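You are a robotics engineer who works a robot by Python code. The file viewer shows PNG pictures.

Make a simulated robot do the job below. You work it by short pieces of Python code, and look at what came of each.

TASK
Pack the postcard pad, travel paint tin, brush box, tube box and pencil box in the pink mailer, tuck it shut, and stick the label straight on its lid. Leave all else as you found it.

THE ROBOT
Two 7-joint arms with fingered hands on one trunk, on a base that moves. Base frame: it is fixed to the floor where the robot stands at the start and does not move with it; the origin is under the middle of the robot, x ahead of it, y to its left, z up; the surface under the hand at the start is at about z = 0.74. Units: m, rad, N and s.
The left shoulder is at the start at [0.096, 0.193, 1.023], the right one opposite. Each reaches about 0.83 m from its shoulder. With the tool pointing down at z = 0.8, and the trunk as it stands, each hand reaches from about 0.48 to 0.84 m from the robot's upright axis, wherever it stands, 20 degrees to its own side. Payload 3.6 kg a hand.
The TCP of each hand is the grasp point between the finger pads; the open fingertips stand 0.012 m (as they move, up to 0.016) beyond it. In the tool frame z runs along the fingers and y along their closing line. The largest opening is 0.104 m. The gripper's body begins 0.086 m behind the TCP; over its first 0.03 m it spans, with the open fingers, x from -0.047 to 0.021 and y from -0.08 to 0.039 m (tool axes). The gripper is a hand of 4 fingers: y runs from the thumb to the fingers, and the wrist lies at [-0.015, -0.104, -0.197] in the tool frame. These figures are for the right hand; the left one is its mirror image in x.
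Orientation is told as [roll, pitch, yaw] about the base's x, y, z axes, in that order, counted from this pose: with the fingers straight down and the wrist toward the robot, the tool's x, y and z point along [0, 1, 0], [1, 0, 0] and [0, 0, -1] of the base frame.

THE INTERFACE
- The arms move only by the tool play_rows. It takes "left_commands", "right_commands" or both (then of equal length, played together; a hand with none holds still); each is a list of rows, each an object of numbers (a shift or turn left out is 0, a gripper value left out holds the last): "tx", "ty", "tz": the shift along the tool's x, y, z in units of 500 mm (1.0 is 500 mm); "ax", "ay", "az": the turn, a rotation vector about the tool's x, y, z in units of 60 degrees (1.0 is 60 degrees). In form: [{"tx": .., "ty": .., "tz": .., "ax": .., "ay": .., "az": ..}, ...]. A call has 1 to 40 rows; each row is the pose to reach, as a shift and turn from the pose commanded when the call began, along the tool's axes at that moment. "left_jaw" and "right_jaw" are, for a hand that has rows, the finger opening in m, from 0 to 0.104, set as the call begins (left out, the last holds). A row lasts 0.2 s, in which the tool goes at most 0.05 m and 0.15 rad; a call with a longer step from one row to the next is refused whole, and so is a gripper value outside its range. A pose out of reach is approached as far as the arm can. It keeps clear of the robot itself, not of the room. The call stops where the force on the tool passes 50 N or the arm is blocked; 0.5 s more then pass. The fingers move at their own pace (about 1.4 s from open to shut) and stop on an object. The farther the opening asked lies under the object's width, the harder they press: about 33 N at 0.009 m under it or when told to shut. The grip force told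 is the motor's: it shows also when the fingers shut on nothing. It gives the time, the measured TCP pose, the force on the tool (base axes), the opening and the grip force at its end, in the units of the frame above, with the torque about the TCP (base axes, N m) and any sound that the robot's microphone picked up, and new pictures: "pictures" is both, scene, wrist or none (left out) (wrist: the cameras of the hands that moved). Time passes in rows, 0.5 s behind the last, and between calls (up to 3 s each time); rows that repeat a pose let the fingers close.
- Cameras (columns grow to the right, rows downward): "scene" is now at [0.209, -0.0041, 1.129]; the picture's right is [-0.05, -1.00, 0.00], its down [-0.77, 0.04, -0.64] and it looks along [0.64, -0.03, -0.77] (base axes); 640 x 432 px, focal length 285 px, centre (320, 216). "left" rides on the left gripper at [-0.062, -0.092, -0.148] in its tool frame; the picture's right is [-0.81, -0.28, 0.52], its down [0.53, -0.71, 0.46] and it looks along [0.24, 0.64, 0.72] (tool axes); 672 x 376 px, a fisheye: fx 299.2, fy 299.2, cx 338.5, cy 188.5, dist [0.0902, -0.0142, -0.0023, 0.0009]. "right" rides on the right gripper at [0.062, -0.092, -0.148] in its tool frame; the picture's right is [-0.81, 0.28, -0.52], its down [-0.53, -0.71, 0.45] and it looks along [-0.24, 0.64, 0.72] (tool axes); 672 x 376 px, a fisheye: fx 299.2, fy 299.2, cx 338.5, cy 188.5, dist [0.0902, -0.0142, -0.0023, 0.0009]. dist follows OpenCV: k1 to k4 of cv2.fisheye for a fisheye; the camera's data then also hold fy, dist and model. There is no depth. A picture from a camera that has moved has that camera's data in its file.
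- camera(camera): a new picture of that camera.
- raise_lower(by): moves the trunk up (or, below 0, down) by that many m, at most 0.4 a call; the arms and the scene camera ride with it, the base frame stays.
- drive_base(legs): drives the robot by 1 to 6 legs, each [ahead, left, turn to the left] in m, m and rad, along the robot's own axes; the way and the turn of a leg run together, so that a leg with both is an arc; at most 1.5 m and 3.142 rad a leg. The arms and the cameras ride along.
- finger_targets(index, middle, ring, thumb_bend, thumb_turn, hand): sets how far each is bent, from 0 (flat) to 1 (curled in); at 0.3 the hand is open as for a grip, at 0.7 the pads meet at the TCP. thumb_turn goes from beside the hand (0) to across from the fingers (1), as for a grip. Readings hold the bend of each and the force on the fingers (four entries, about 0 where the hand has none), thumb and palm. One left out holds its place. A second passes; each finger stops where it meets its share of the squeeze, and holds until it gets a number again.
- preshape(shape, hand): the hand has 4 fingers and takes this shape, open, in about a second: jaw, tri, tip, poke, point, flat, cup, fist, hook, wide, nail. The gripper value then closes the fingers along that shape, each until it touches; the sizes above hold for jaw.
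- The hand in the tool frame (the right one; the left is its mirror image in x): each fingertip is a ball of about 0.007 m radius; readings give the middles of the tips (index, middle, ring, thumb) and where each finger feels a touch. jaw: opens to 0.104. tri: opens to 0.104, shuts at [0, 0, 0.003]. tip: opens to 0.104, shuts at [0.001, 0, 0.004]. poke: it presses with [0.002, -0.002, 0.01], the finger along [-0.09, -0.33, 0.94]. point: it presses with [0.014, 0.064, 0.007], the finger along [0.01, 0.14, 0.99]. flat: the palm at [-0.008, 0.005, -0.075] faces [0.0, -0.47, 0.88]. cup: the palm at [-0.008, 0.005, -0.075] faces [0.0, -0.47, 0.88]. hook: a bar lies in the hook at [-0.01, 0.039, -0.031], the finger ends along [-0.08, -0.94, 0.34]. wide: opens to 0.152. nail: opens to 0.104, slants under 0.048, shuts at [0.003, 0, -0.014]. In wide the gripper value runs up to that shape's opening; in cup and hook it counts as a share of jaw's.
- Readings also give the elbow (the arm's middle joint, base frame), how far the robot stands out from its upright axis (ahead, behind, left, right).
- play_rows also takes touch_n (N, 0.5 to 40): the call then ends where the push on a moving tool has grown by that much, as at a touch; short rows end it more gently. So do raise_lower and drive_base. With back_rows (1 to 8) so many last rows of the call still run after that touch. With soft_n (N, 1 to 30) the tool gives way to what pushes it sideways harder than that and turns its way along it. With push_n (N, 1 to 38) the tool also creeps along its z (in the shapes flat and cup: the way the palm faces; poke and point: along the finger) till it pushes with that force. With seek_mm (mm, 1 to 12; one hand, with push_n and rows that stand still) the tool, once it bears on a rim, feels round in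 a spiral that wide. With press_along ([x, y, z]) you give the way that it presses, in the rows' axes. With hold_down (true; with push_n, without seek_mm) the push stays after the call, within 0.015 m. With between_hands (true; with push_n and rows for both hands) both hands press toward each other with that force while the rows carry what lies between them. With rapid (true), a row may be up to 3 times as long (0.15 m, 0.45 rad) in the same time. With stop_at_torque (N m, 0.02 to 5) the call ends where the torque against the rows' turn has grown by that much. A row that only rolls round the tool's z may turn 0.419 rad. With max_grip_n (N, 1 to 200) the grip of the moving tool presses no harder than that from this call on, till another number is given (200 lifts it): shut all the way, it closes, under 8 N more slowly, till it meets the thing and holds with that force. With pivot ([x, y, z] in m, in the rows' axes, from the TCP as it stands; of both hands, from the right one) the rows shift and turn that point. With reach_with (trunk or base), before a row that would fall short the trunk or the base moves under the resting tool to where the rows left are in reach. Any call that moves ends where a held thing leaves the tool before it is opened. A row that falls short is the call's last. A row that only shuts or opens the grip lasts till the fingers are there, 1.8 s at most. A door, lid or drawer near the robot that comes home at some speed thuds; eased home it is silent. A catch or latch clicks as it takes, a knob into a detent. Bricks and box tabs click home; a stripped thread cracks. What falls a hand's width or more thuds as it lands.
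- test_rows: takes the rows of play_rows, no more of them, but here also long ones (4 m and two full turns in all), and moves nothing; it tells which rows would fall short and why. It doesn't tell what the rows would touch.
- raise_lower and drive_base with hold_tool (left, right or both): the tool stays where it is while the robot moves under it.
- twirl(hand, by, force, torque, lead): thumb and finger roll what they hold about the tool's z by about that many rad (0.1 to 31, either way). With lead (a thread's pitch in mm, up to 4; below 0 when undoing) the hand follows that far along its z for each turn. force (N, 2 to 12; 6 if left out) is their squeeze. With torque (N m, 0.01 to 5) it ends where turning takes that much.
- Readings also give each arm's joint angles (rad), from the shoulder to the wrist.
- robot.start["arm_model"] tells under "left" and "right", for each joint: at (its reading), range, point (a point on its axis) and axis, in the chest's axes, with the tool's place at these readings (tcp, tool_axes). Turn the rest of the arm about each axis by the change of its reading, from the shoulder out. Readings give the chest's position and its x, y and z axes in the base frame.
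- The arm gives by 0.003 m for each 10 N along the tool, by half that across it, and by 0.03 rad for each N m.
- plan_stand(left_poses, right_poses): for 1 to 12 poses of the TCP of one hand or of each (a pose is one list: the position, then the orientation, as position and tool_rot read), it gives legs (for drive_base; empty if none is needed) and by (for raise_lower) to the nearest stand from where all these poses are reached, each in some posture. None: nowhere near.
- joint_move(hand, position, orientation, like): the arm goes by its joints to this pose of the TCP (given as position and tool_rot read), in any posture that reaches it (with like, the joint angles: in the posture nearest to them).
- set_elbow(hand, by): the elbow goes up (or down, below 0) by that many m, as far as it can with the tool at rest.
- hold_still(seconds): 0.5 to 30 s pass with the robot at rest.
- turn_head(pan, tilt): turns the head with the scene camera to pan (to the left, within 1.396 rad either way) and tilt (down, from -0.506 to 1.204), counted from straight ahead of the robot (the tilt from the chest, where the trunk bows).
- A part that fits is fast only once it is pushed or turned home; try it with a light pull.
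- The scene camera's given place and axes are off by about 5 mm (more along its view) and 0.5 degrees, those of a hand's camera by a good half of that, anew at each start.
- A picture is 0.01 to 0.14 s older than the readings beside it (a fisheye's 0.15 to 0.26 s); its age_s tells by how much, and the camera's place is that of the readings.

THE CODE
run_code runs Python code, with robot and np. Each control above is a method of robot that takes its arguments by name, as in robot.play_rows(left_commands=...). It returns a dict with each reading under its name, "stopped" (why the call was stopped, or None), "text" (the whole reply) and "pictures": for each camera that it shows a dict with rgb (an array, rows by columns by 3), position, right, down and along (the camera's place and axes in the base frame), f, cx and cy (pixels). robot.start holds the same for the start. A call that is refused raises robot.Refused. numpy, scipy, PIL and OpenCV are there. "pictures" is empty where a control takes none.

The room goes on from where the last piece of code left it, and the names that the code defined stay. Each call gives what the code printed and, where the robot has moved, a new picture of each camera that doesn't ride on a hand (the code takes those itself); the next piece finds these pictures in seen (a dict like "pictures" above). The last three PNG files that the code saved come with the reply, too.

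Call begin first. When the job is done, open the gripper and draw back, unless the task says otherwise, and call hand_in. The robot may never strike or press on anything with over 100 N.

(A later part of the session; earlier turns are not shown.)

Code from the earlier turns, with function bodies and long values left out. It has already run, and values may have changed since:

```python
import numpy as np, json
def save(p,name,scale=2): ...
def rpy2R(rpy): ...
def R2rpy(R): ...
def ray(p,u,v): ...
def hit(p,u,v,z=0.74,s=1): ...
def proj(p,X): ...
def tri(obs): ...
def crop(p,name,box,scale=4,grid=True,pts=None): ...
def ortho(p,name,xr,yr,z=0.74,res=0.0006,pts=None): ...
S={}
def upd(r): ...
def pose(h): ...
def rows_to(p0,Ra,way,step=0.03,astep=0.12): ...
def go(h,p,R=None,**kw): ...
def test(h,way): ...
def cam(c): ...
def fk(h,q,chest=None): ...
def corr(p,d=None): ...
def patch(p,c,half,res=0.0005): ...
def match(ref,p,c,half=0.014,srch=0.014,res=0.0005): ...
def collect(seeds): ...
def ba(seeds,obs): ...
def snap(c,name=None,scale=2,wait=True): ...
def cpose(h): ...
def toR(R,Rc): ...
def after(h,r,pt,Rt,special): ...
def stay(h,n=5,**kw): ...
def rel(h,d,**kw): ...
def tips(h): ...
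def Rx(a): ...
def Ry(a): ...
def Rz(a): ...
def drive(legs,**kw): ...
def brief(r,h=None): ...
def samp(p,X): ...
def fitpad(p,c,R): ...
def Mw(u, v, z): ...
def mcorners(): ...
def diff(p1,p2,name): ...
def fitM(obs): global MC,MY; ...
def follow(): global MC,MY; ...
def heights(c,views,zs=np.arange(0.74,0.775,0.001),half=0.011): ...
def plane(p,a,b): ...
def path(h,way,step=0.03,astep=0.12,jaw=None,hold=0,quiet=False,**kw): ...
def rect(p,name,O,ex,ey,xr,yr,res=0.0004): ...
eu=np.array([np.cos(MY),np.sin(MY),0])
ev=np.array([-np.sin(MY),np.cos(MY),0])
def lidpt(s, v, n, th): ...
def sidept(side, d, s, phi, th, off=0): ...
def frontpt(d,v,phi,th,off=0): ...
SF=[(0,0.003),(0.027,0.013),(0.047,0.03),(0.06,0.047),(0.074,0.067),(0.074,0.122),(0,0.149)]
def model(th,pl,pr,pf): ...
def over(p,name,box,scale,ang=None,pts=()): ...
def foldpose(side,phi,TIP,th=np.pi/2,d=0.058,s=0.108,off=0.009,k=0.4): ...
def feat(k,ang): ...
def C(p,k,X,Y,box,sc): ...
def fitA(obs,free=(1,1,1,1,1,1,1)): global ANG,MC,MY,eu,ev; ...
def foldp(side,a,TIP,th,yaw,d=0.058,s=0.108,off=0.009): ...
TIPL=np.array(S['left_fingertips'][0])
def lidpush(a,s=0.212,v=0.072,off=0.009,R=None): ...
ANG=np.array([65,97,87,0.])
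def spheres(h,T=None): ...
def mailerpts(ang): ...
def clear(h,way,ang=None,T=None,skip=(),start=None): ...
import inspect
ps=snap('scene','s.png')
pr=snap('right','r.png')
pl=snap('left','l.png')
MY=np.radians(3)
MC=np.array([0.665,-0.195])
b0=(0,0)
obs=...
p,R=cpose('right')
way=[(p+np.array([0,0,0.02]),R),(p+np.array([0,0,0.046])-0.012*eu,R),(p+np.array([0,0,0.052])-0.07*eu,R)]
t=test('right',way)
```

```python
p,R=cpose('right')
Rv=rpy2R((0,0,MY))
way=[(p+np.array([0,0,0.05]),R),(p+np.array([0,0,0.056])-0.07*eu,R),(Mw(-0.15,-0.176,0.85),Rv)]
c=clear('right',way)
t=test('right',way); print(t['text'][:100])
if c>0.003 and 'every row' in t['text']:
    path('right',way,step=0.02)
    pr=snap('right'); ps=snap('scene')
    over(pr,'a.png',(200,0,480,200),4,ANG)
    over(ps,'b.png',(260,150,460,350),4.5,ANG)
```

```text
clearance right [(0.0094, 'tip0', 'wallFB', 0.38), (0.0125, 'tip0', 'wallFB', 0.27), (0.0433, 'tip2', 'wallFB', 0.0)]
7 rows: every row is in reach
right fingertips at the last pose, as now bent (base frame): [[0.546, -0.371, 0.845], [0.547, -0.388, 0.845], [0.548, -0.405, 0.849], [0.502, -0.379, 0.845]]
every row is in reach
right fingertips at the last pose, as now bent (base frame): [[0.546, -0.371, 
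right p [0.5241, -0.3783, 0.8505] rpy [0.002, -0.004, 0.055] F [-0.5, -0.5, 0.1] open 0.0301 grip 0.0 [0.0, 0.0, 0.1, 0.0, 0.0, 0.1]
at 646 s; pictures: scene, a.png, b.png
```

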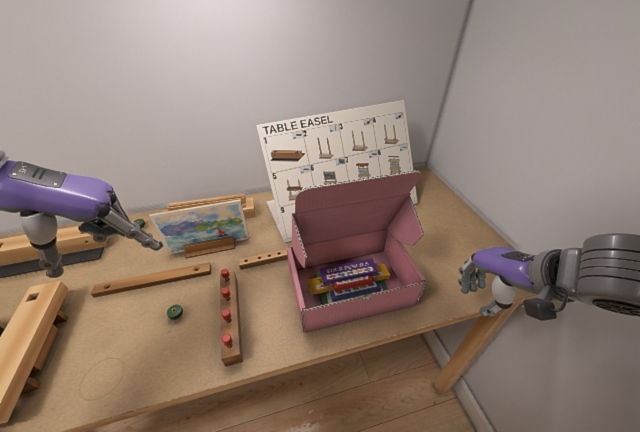

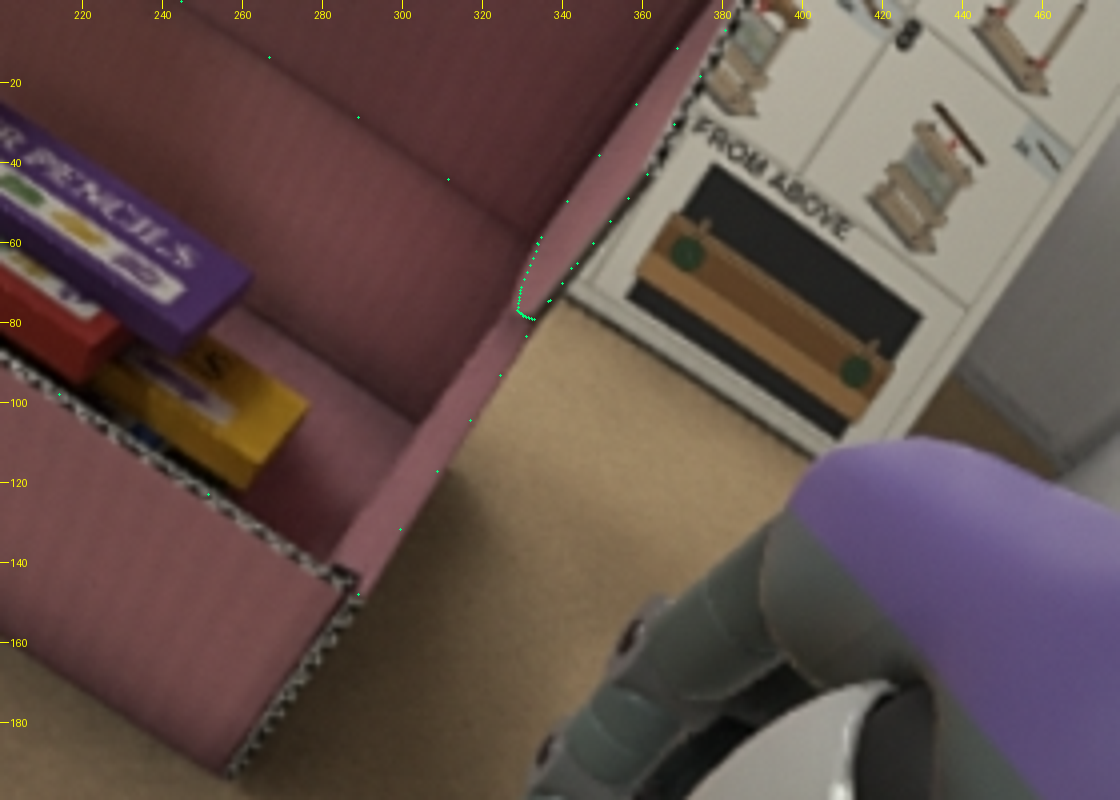

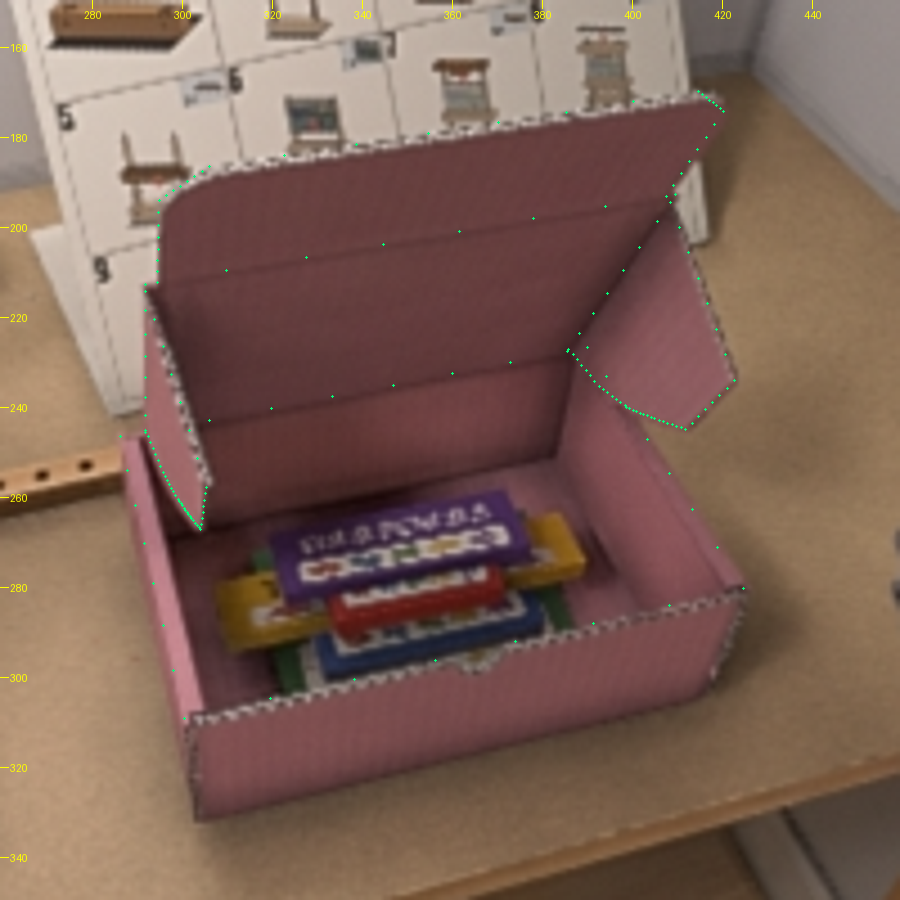

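```python
RLs=rpy2R((0,0,MY-np.radians(75)))
def sL(a): return np.interp(a,[0,20,40,68,80],[0.168,0.175,0.19,0.218,0.218])
def lp(a,v=0.035,off=0.009): return lidpush(a,s=sL(a),v=v,off=off)
print(pose('left'),S['left_shape'],TIPL,S['left_fingertips'])
way=[lp(76,v=0.17),lp(76),lp(70)]
print([w[0] for w in way])
c=clear('left',way)
t=test('left',way+[lp(a) for a in (60,50,40,30,20,10,0)]); print(t['text'][:300])
for a in (60,40,20,0):
    clear('left',[lp(a)],ang=[a,97,88,0],skip=('tip0',),start=lp(a))
```

```text
(array([0.6013, 0.1707, 1.0014]), array([[ 0.9813,  0.1926, -0.0041],
       [ 0.1926, -0.9813,  0.0002],
       [-0.004 , -0.001 , -1.    ]])) tip [0.001  0.0541 0.004 ] [[0.0, 0.0572, 0.0021], [0.0095, -0.0038, -0.0467], [0.0248, -0.0065, -0.0561], [0.0004, -0.0604, 0.0016]]
[array([0.6701, 0.0288, 1.0417]), array([ 0.6775, -0.106 ,  1.0417]), array([ 0.6554, -0.1072,  1.0359])]
clearance left [(0.0626, 'tip0', 'front', 1.0), (0.0308, 'tip0', 'front', 1.0), (0.0082, 'tip0', 'front', 1.0)]
15 rows: every row is in reach
left fingertips at the last pose, as now bent (base frame): [[0.572, -0.168, 0.833], [0.562, -0.108, 0.883], [0.576, -0.1, 0.892], [0.535, -0.057, 0.834]]
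every row is in reach
left fingertips at the last pose, as now bent (base frame): [[0.572, -0.168, 0.833], [0.562, -0.108, 0.883], [0.576, -0.1, 0.892], [0.535, -0.057, 0.834]]
clearance left [(0.0051, 'f0', 'front', 1.0)]
clearance left [(0.009, 'f0', 'front', 1.0)]
clearance left [(0.0119, 'f0', 'front', 0.0)]
clearance left [(0.0133, 'f0', 'front', 0.0)]
at 648 s; pictures: scene
```

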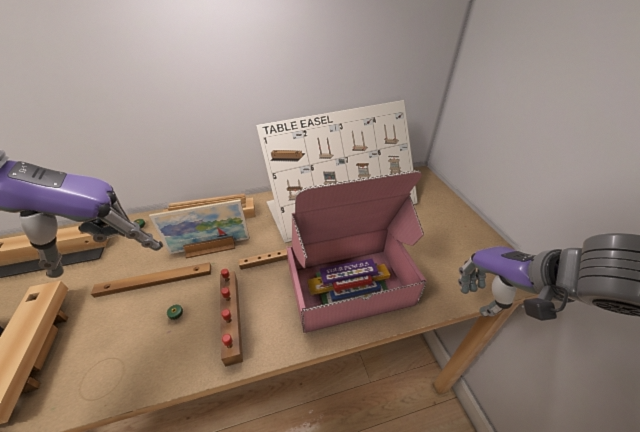

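```python
TIPL=np.array([0.0,0.0572,0.0021])
path('left',[lp(76,v=0.17),lp(76),lp(70)],step=0.025)
r=path('left',[lp(a) for a in (68,66,64,62,60,58,57)],step=0.006,hold=3)
print(S['left_mean force'],S.get('left_touch'))
pr=snap('right'); ps=snap('scene'); ANG[0]=57
over(pr,'a.png',(200,0,480,200),4,ANG)
over(ps,'b.png',(260,150,460,350),4.5,ANG)
```

```text
left p [0.6567, -0.1061, 1.0349] rpy [0.002, 0.001, -1.255] F [-0.1, 0.1, -0.4] open 0.0975 grip 0.0 [0.1, 0.1, 0.1, 0.0, 0.0, 0.0]
left p [0.6182, -0.1073, 1.0059] rpy [0.0, 0.0, -1.255] F [-0.1, 0.2, 0.5] open 0.099 grip 0.0 [0.3, 0.0, 0.1, 0.0, 0.0, 0.0]
[0.18, 0.18, 0.67] [[-0.0051, 0.0572, 0.0051], None, None, None]
at 657 s; pictures: scene, a.png, b.png
```

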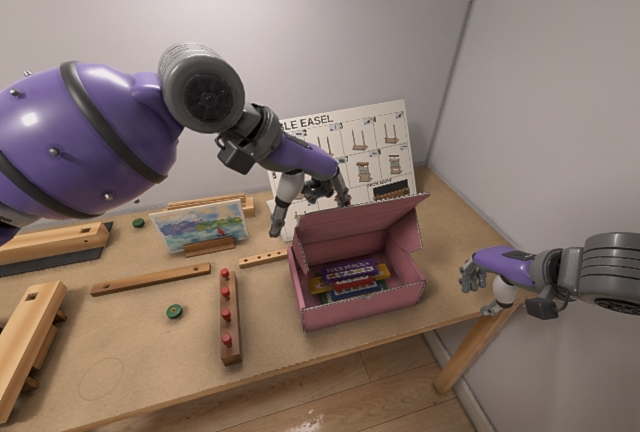

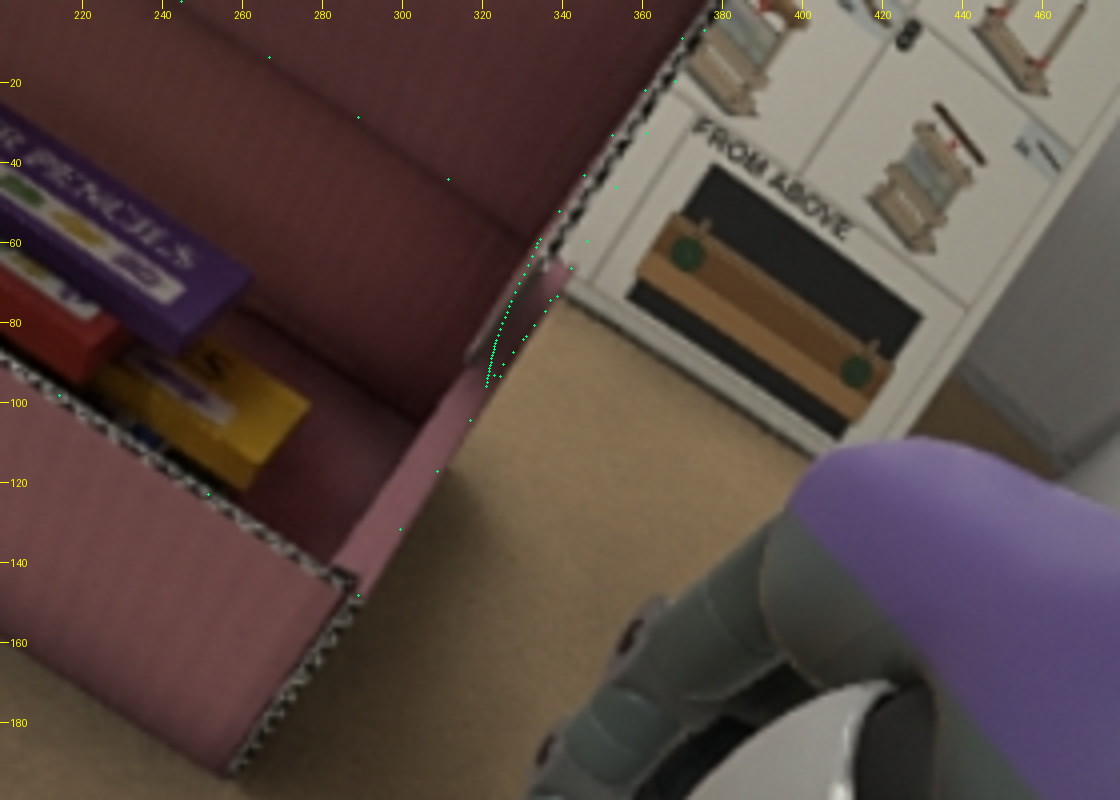

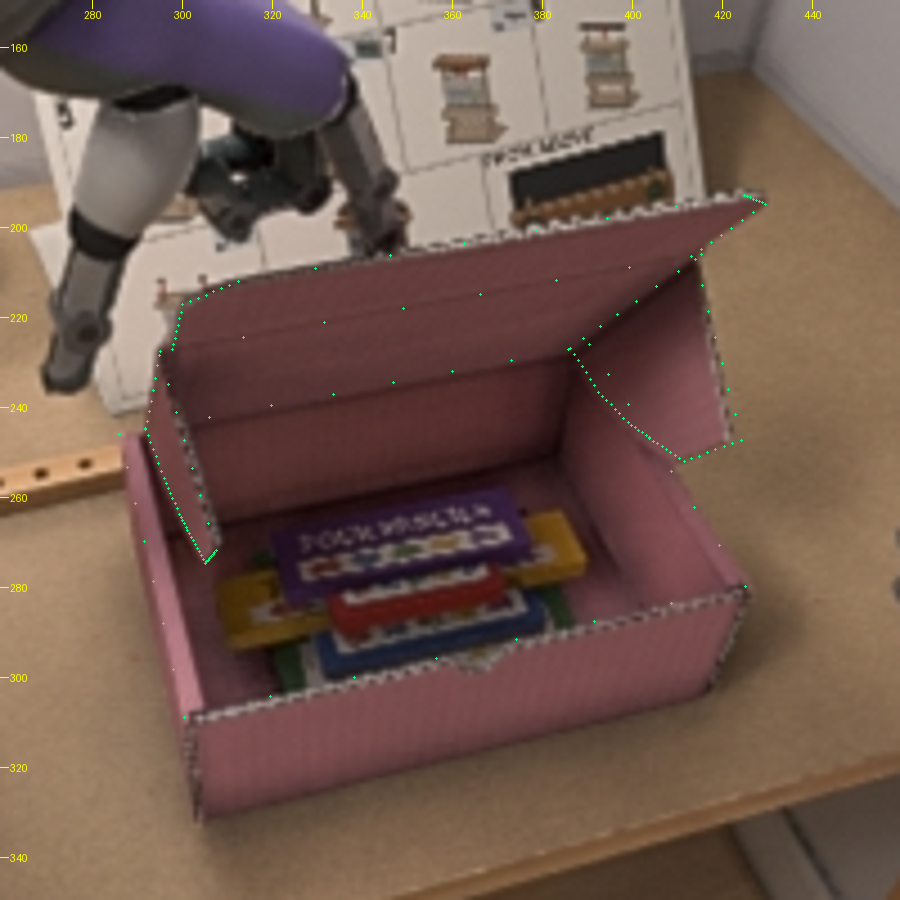

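```python
r=path('left',[lp(a) for a in (55,53,51,49,47,45,43,41,40)],step=0.008,hold=3,touch_n=3)
print(S['left_mean force'],S.get('left_touch'))
pr=snap('right'); ps=snap('scene'); ANG[0]=40; ANG[2]=88
over(pr,'a.png',(160,0,440,200),4,ANG)
over(ps,'b.png',(260,150,460,350),4.5,ANG)
```

```text
left p [0.5822, -0.1066, 0.954] rpy [0.0, 0.0, -1.255] F [0.2, 0.2, 2.1] open 0.0917 grip 0.1 [1.0, 0.0, 0.0, 0.0, 0.0, 0.0]
[0.4, -0.13, 1.12] [[-0.0034, 0.0479, 0.0082], None, None, None]
at 664 s; pictures: scene, a.png, b.png
```

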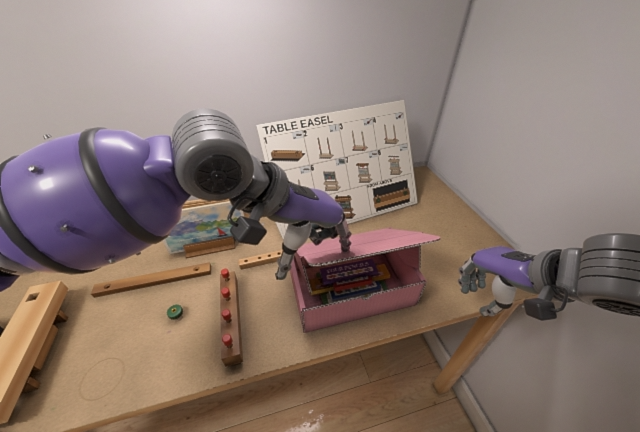

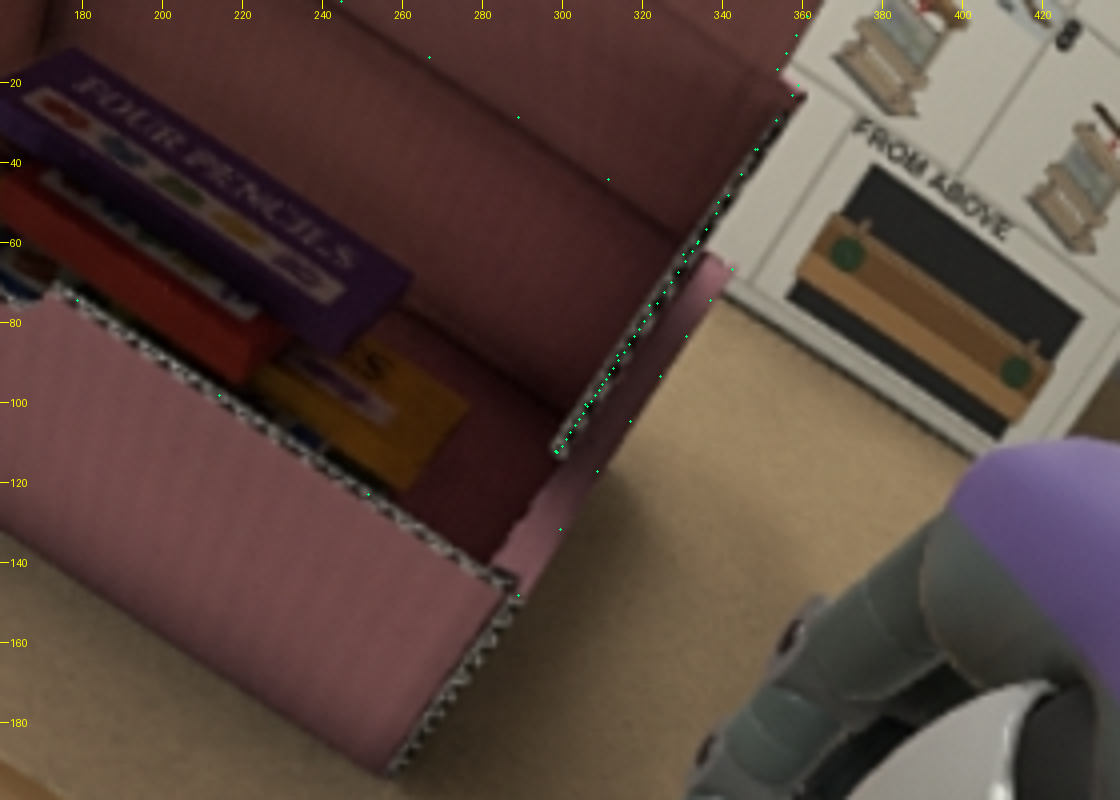

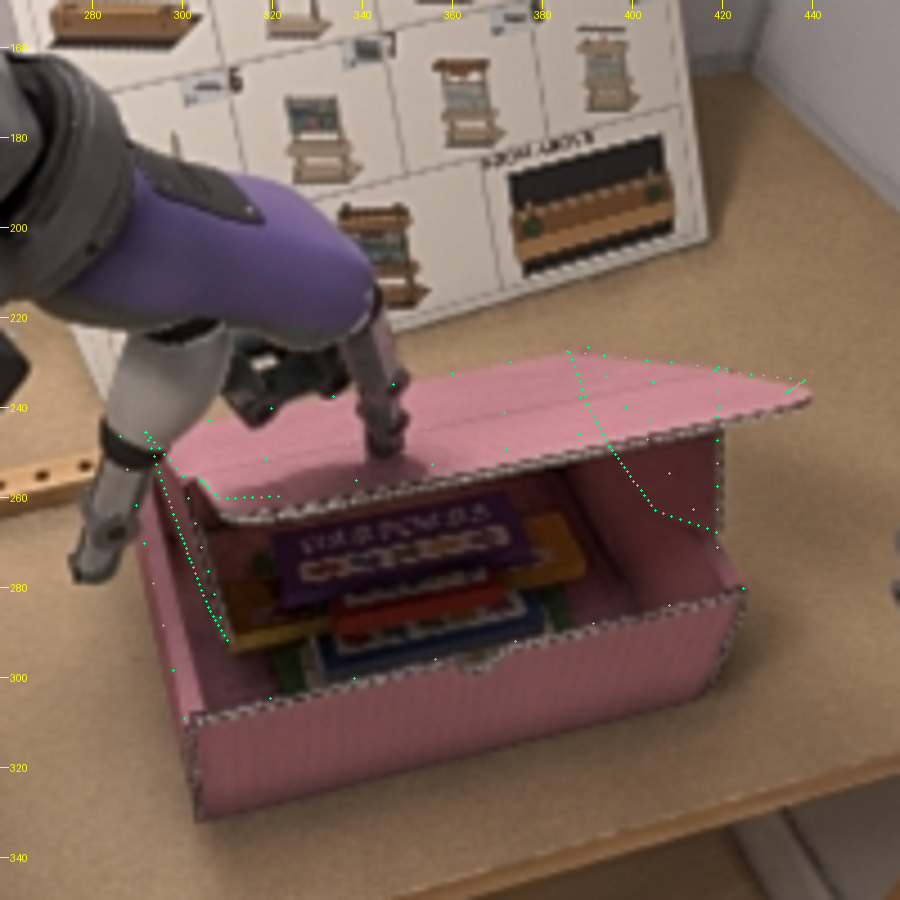

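```python
r=path('left',[lp(a) for a in (37,34,31,28,25,22,20)],step=0.01,hold=3,touch_n=3)
print(S['left_mean force'],S.get('left_touch'))
pr=snap('right'); ANG[0]=20
over(pr,'c.png',(120,0,440,220),3.5,ANG)
if not r['stopped']:
    r=path('left',[lp(a) for a in (17,14,11,8,6,4)],step=0.01,hold=3,touch_n=3)
    print(S['left_mean force'],S.get('left_touch'))
pr=snap('right'); ps=snap('scene'); ANG[0]=4
over(pr,'a.png',(120,0,440,220),3.5,ANG)
over(ps,'b.png',(260,180,460,380),4.5,ANG)
```

```text
left p [0.5613, -0.1113, 0.894] rpy [0.0, 0.0, -1.255] F [0.2, 0.1, 0.1] open 0.0914 grip 0.0 [0.8, 0.0, 0.0, 0.0, 0.0, 0.1]
[-0.04, -0.53, 1.11] [[-0.0033, 0.0512, 0.0115], None, None, None]
left p [0.5539, -0.1097, 0.8466] rpy [0.0, 0.0, -1.257] F [-0.8, -0.5, 0.6] open 0.0903 grip 0.1 [0.8, 0.1, 0.1, 0.0, 0.0, 0.0]
[0.2, 0.32, 0.94] [[-0.0029, 0.0514, 0.0116], None, None, None]
at 674 s; pictures: scene, c.png, a.png, b.png
```

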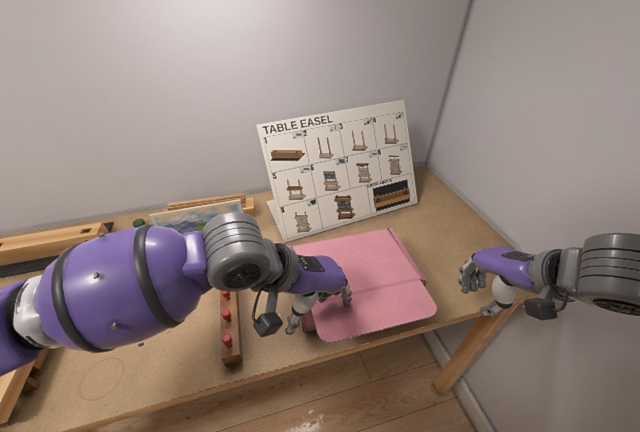

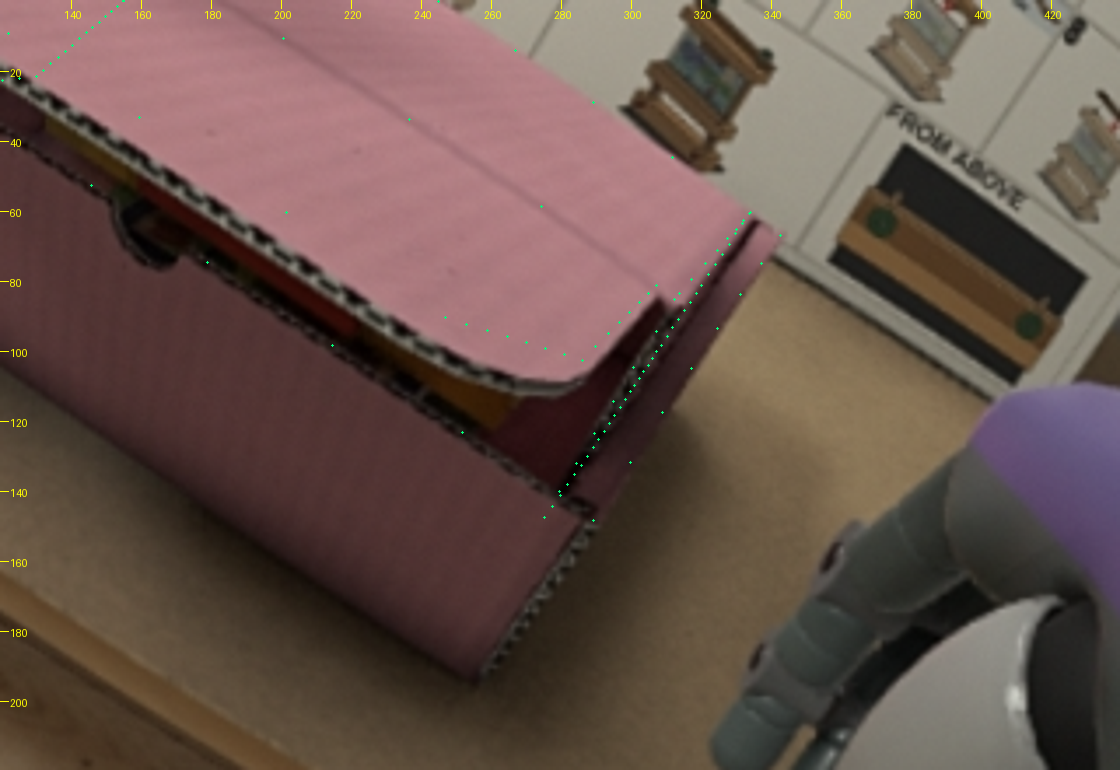

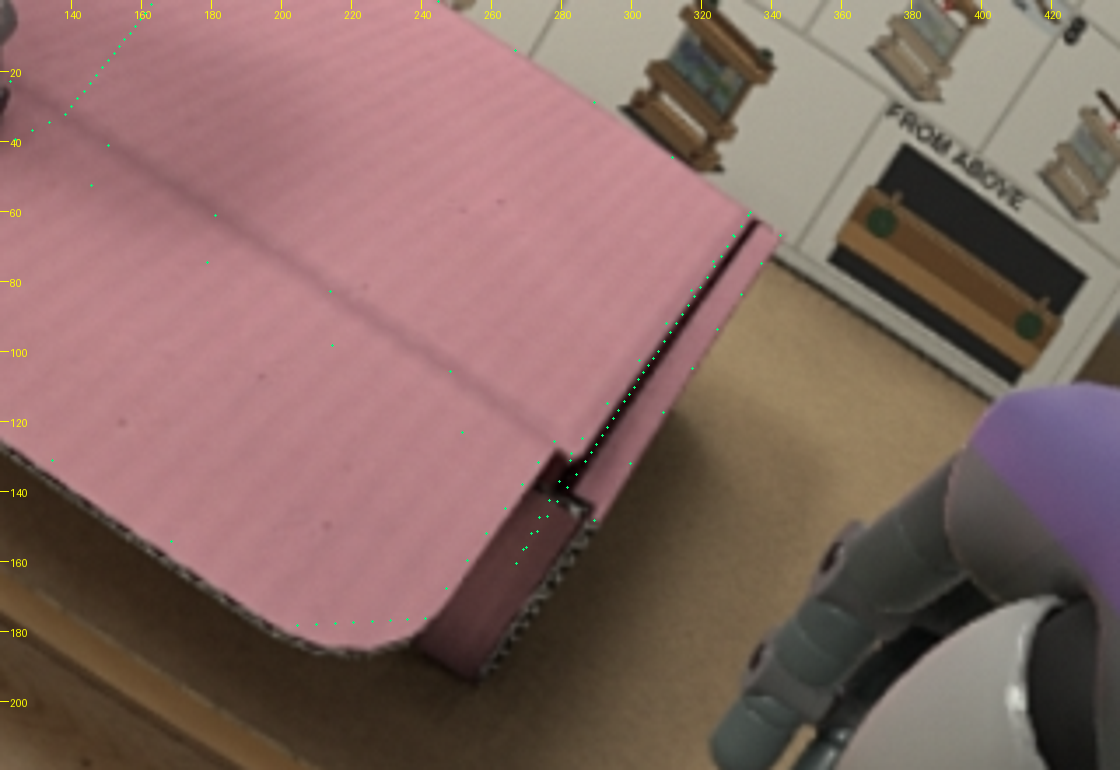

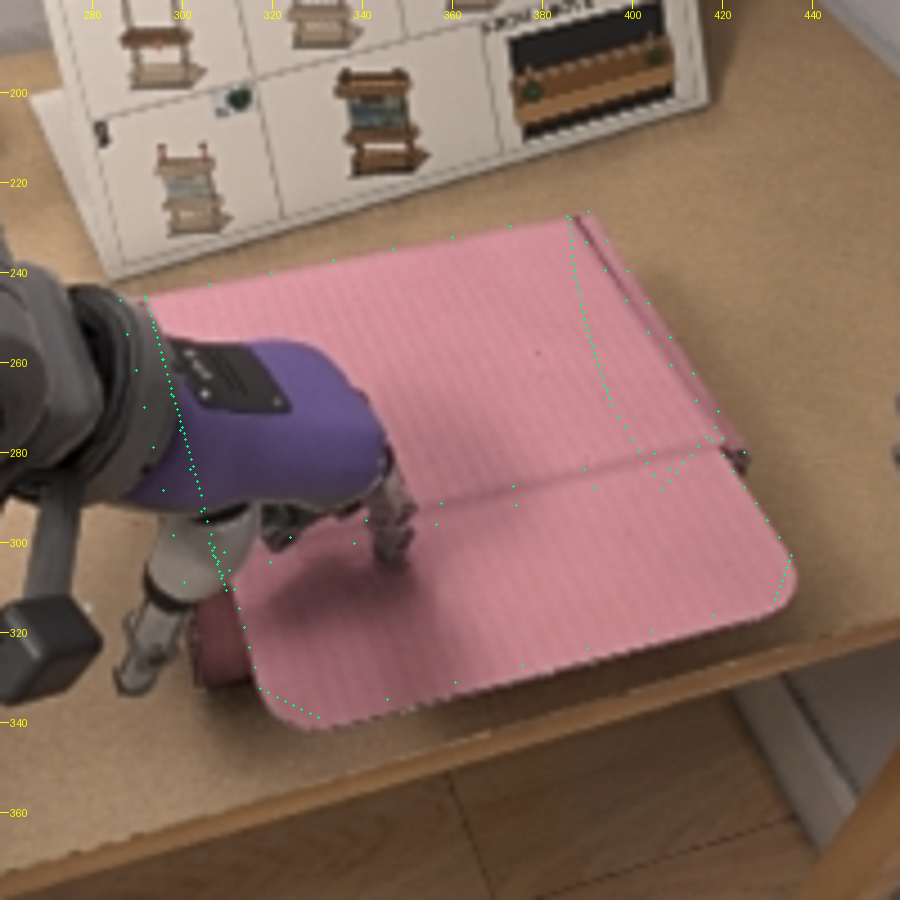

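```python
r=path('left',[lp(a) for a in (10,20,30,40)],step=0.012,hold=1)
r=go('left',Mw(0.0,0.10,0.99),RLs)
pr=snap('right'); ps=snap('scene'); pl=snap('left'); ANG[0]=28
over(pr,'a.png',(120,0,440,220),3.5,ANG)
over(ps,'b.png',(260,180,460,380),4.5,ANG)
over(pl,'c.png',(200,0,600,300),3,ANG)
```

```text
left p [0.5813, -0.1064, 0.9551] rpy [0.0, 0.0, -1.255] F [0.3, -0.4, -1.5] open 0.099 grip 0.1 [0.1, 0.1, 0.0, 0.1, 0.0, 0.1]
left p [0.66, -0.0944, 0.9885] rpy [-0.006, 0.002, -1.25] F [0.0, -0.9, -0.2] open 0.099 grip 0.2 [0.1, 0.1, 0.0, 0.0, 0.0, 0.1]
at 681 s; pictures: scene, a.png, b.png, c.png
```

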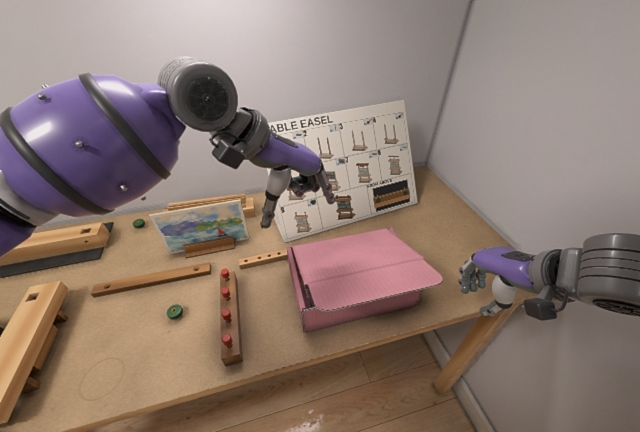

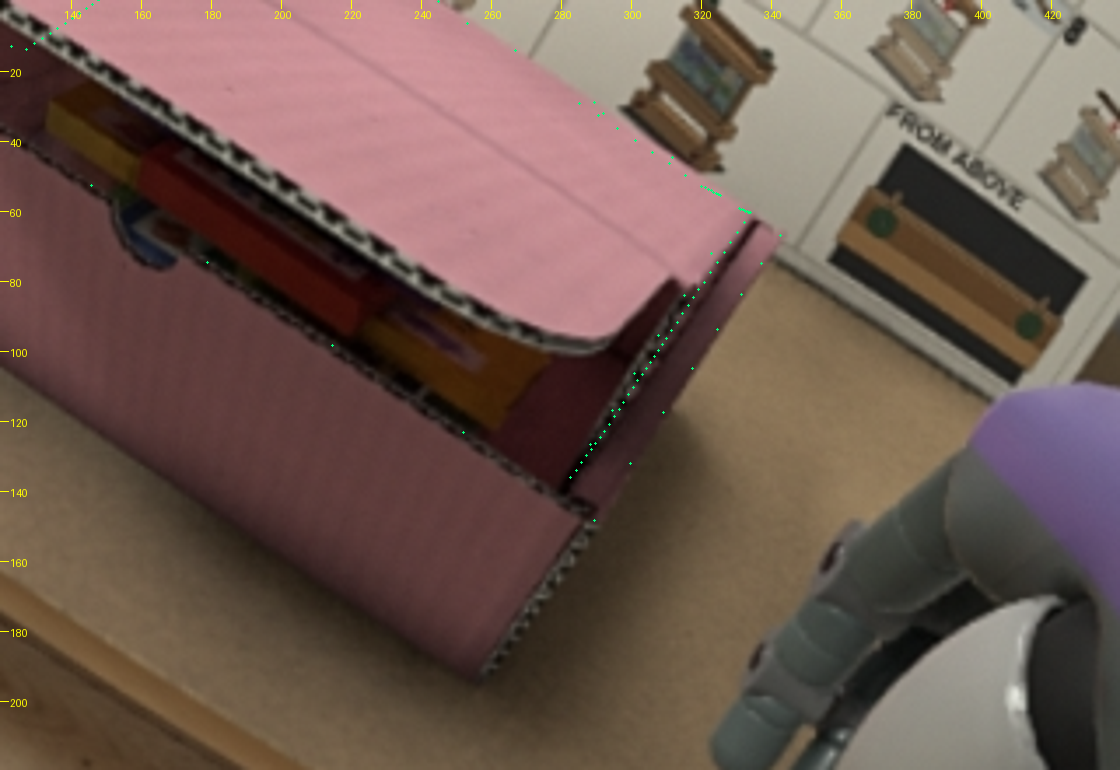

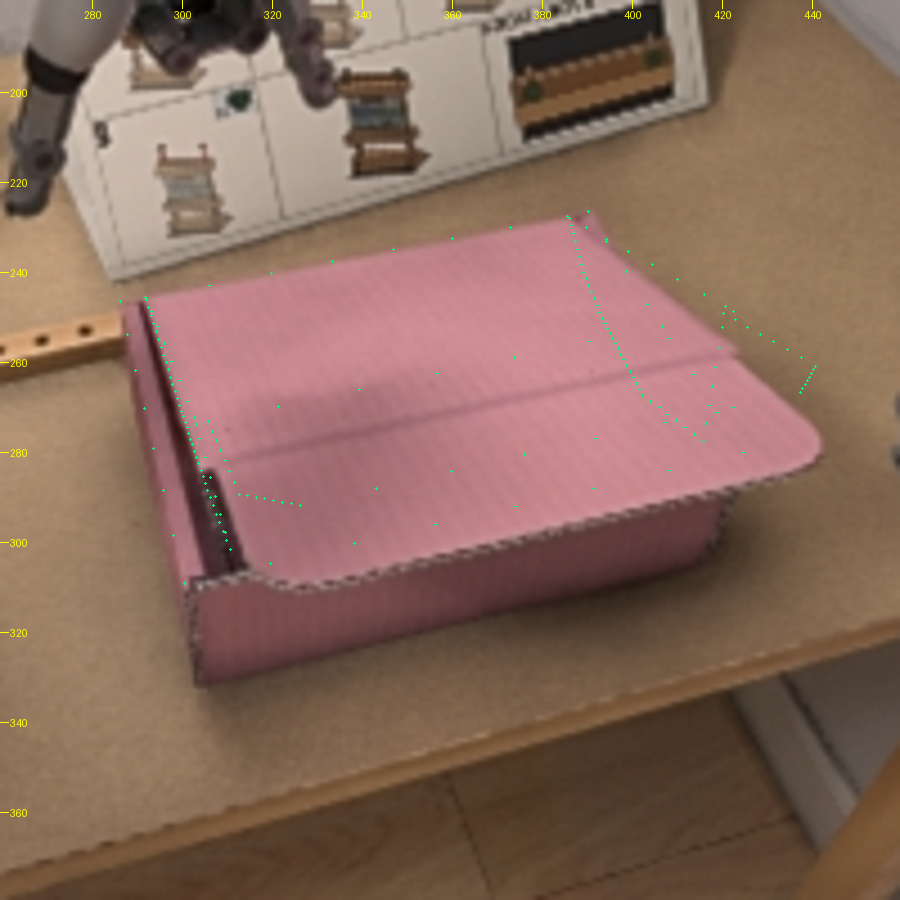

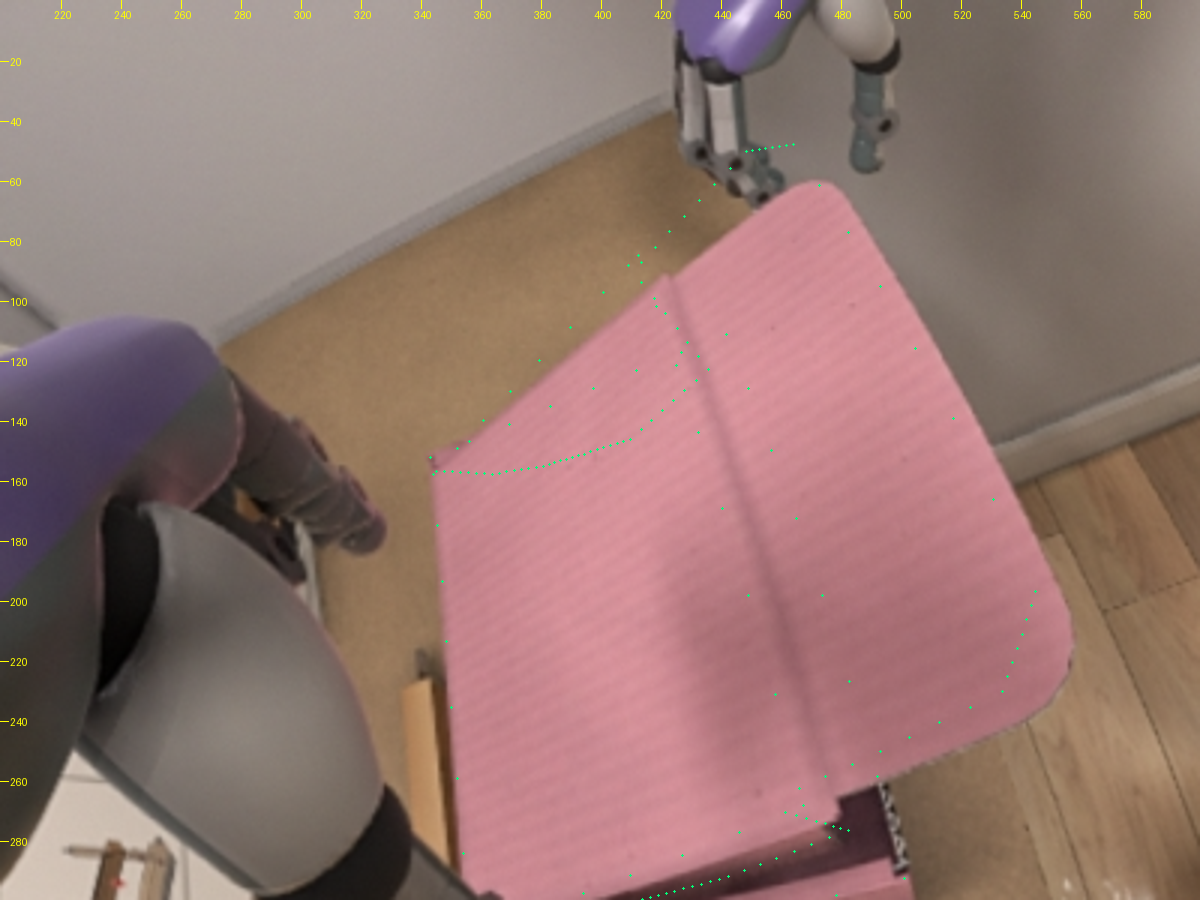

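```python
ANG[0]=20
bs=(260,180); br=(120,0); bl=(200,0)
obs=[C(ps,'FLt',187,580,bs,4.5),C(ps,'FLb',196,688,bs,4.5),C(ps,'BLt',120,303,bs,4.5),C(ps,'BRt',597,213,bs,4.5),C(ps,'Rlid',738,350,bs,4.5),C(ps,'Llid',200,472,bs,4.5),C(ps,'FRb',712,556,bs,4.5),
C(pr,'FRt',590,516,br,3.5),C(pr,'FRb',483,685,br,3.5),C(pr,'BRt',783,234,br,3.5),C(pr,'Rlid',686,287,br,3.5),
C(pl,'Rlid',668,275,bl,3),C(pl,'Llid',840,820,bl,3),C(pl,'BRt',429,458,bl,3),C(pl,'FLt',908,876,bl,3)]
fitA(obs,free=(1,1,1,1,0,0,0))
def toM(X): d=np.array(X)-np.r_[MC,0]; return np.array([d@eu,d@ev,d[2]])
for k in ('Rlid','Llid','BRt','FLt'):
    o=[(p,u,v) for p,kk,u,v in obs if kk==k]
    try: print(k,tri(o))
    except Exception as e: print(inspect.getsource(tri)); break
r=robot.preshape(shape='poke',hand='left'); brief(r,'left'); print(S['left_fingertips'],S['left_bend'])
ps=snap('scene'); pl=snap('left','c.png'); crop(ps,'b.png',(200,100,400,280),4.5)
```

```text
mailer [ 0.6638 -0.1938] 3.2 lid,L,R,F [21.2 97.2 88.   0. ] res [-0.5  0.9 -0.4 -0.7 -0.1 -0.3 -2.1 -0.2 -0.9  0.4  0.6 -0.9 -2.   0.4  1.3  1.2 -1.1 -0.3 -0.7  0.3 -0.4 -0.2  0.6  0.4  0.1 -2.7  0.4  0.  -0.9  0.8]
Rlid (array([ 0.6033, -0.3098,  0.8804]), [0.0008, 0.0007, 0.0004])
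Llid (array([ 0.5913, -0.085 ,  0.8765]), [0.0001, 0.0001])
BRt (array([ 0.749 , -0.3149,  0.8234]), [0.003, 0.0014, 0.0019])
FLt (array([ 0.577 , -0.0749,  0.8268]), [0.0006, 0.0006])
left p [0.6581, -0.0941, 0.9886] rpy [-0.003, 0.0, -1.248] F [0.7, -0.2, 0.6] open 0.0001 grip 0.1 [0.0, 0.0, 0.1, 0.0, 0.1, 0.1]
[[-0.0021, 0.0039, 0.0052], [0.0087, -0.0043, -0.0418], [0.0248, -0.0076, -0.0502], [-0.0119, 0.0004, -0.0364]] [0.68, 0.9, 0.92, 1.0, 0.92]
at 684 s; pictures: scene, c.png, b.png
```

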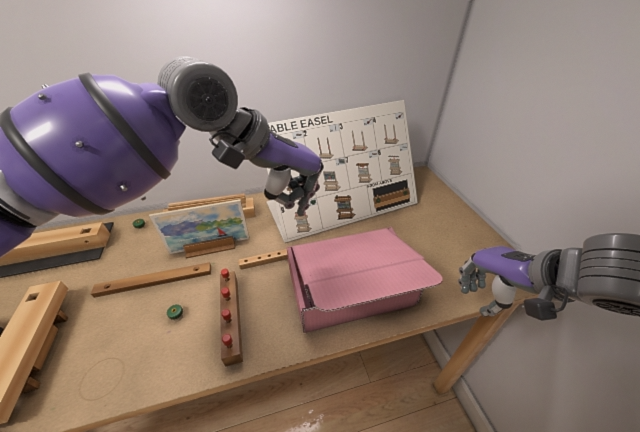

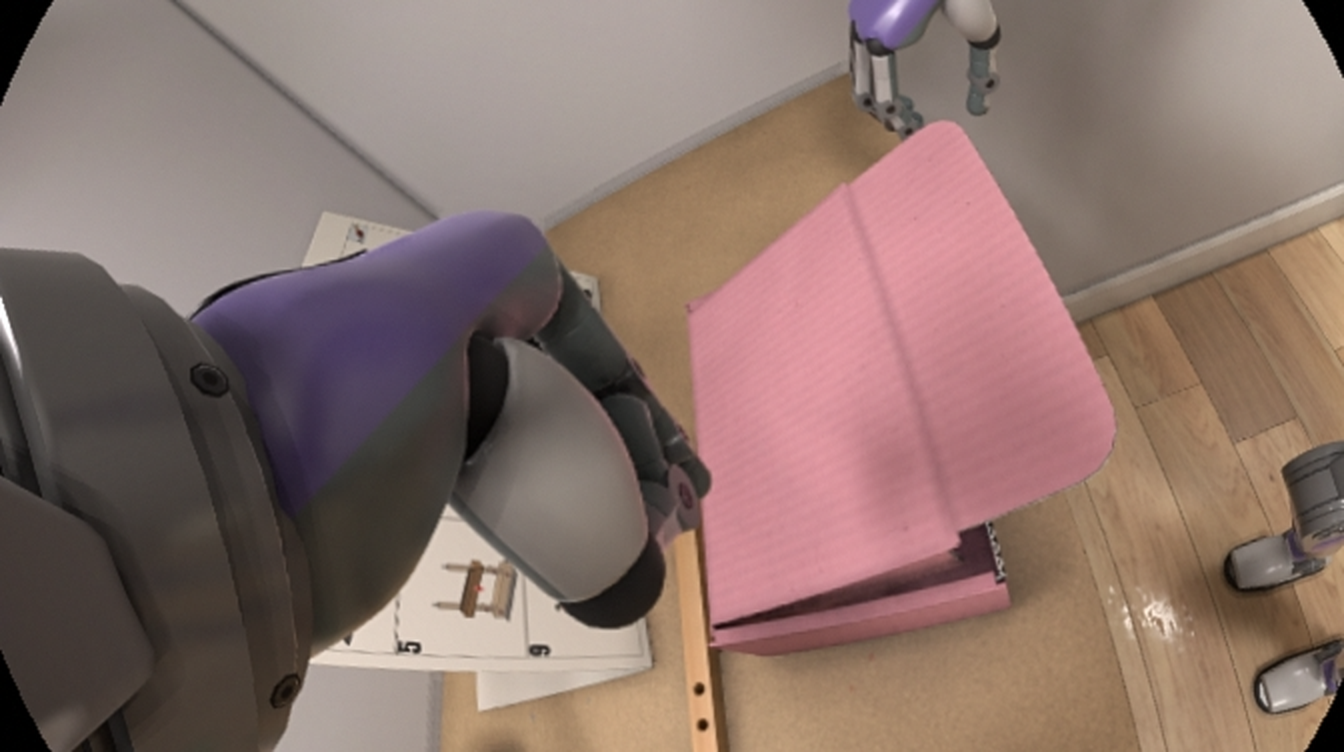

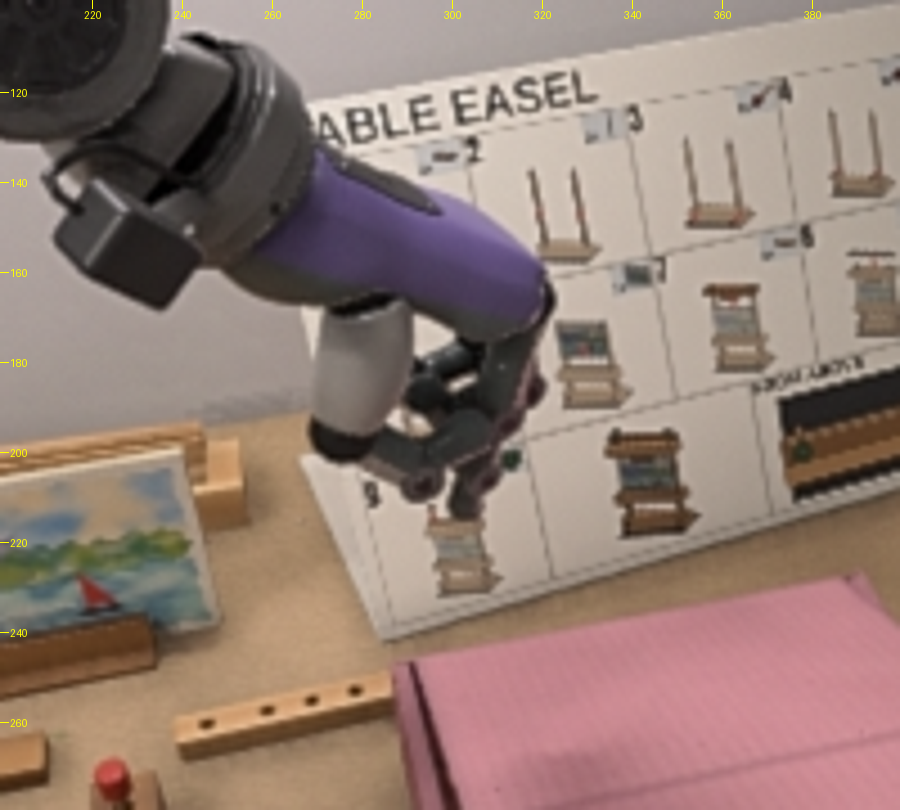

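```python
PKL=np.array([-0.0021,0.0039,0.0052]); PKR=np.array([0.0021,0.0039,0.0052])
def holdpose(u,v,z,yaw,roll):
    R=rpy2R((0,0,MY+np.radians(yaw)))@Rx(np.radians(-roll))
    return Mw(u,v,z)-R@PKL,R
for yaw,roll,v in [(-80,0,0.02),(-80,10,0.02),(-70,0,0.02),(-70,10,0.02),(-60,0,0.02),(-60,10,0.02)]:
    w=[holdpose(0.075,v,0.87,yaw,roll),holdpose(0.075,v,0.828,yaw,roll)]
    t=test('left',w); R=w[1][1]
    print(yaw,roll,v,'finger dir',(R@np.array([0.09,-0.33,0.94])).round(2),'wrist',(w[1][0]+R@np.array([0.015,-0.104,-0.197])).round(3))
```

```text
5 rows: every row is in reach
left fingertips at the last pose, as now bent (base frame): [[0.737, -0.166, 0.831], [0.747, -0.16, 0.881], [0.762, -0.153, 0.889], [0.733, -0.164, 0.875]]
-80 0 0.02 finger dir [ 0.01  0.34 -0.94] wrist [ 0.73  -0.061  1.03 ]
5 rows: every row is in reach
left fingertips at the last pose, as now bent (base frame): [[0.737, -0.166, 0.831], [0.745, -0.151, 0.879], [0.759, -0.143, 0.887], [0.731, -0.156, 0.873]]
-80 10 0.02 finger dir [ 0.05  0.18 -0.98] wrist [ 0.722 -0.028  1.008]
5 rows: every row is in reach
left fingertips at the last pose, as now bent (base frame): [[0.736, -0.166, 0.831], [0.745, -0.158, 0.881], [0.759, -0.149, 0.889], [0.732, -0.165, 0.875]]
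-70 0 0.02 finger dir [-0.05  0.34 -0.94] wrist [ 0.711 -0.064  1.03 ]
5 rows: every row is in reach
left fingertips at the last pose, as now bent (base frame): [[0.736, -0.166, 0.831], [0.741, -0.15, 0.879], [0.754, -0.14, 0.887], [0.728, -0.158, 0.873]]
-70 10 0.02 finger dir [ 0.02  0.18 -0.98] wrist [ 0.698 -0.033  1.008]
5 rows: every row is in reach
left fingertips at the last pose, as now bent (base frame): [[0.736, -0.167, 0.831], [0.743, -0.157, 0.881], [0.755, -0.146, 0.889], [0.731, -0.166, 0.875]]
-60 0 0.02 finger dir [-0.11  0.33 -0.94] wrist [ 0.693 -0.07   1.03 ]
5 rows: every row is in reach
left fingertips at the last pose, as now bent (base frame): [[0.736, -0.166, 0.831], [0.738, -0.15, 0.879], [0.749, -0.138, 0.887], [0.726, -0.16, 0.873]]
-60 10 0.02 finger dir [-0.01  0.18 -0.98] wrist [ 0.674 -0.042  1.008]
at 684 s; pictures: scene
```

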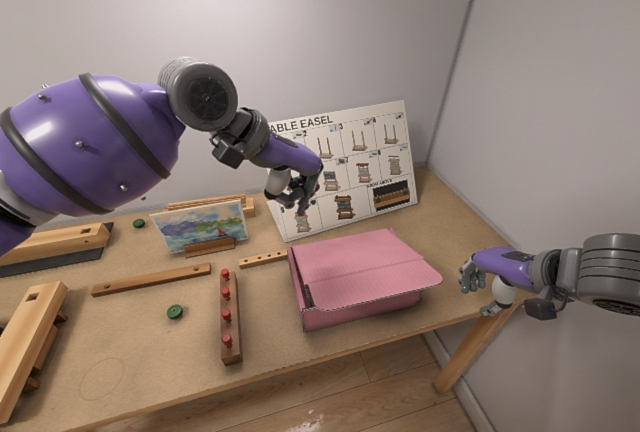

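```python
def flappush(th,phi,P,d=0.045,v=0.0,off=0.009,yaw=0):
    R=rpy2R((0,0,MY+np.radians(yaw)))@Rx(np.radians(-P))
    return frontpt(d,v,np.radians(phi),np.radians(th),off)-R@PKR,R
print(flappush(0,0,45)[1]@np.array([0,0,1.]))
import io,contextlib
def qtest(h,w):
    with contextlib.redirect_stdout(io.StringIO()): t=test(h,w)
    return 'ok' if 'every row' in t['text'] else t['text'][:260].replace('\n',' | ')
for P in (45,55,65,75):
  for yaw in (0,20):
    w=[flappush(30,0,20,yaw=yaw),flappush(1,10,25,yaw=yaw),flappush(2,45,P*0.75,yaw=yaw),flappush(4,82,P,yaw=yaw),flappush(15,98,P,yaw=yaw),flappush(32,109,P,yaw=yaw)]
    print(P,yaw,qtest('right',w))
```

```text
[ 0.706   0.0397 -0.7071]
45 0 right hand would fall short: row 3, 4, 5, 6, 7, 8 (row 3: joint 4 at its end (1 is at the shoulder); short by 0.009 m and 0.017 rad; another posture of the arm reaches the last pose; with reach_with the robot looks for a place from which the rows are in reach)
45 20 ok
55 0 right hand would fall short: row 3, 4, 5, 6, 7, 8, 9 (row 3: joint 4 at its end (1 is at the shoulder); short by 0.009 m and 0.017 rad; another posture of the arm reaches the last pose; with reach_with the robot looks for a place from which the rows are in rea
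55 20 ok
65 0 right hand would fall short: row 3, 4, 5, 6, 7, 8, 9 (row 3: joint 4 at its end (1 is at the shoulder); short by 0.009 m and 0.017 rad; another posture of the arm reaches the last pose; with reach_with the robot looks for a place from which the rows are in rea
65 20 ok
75 0 right hand would fall short: row 3, 4, 5, 6, 7, 8, 9 (row 3: joint 4 at its end (1 is at the shoulder); short by 0.009 m and 0.017 rad; another posture of the arm reaches the last pose; with reach_with the robot looks for a place from which the rows are in rea
75 20 ok
at 684 s; pictures: scene
```

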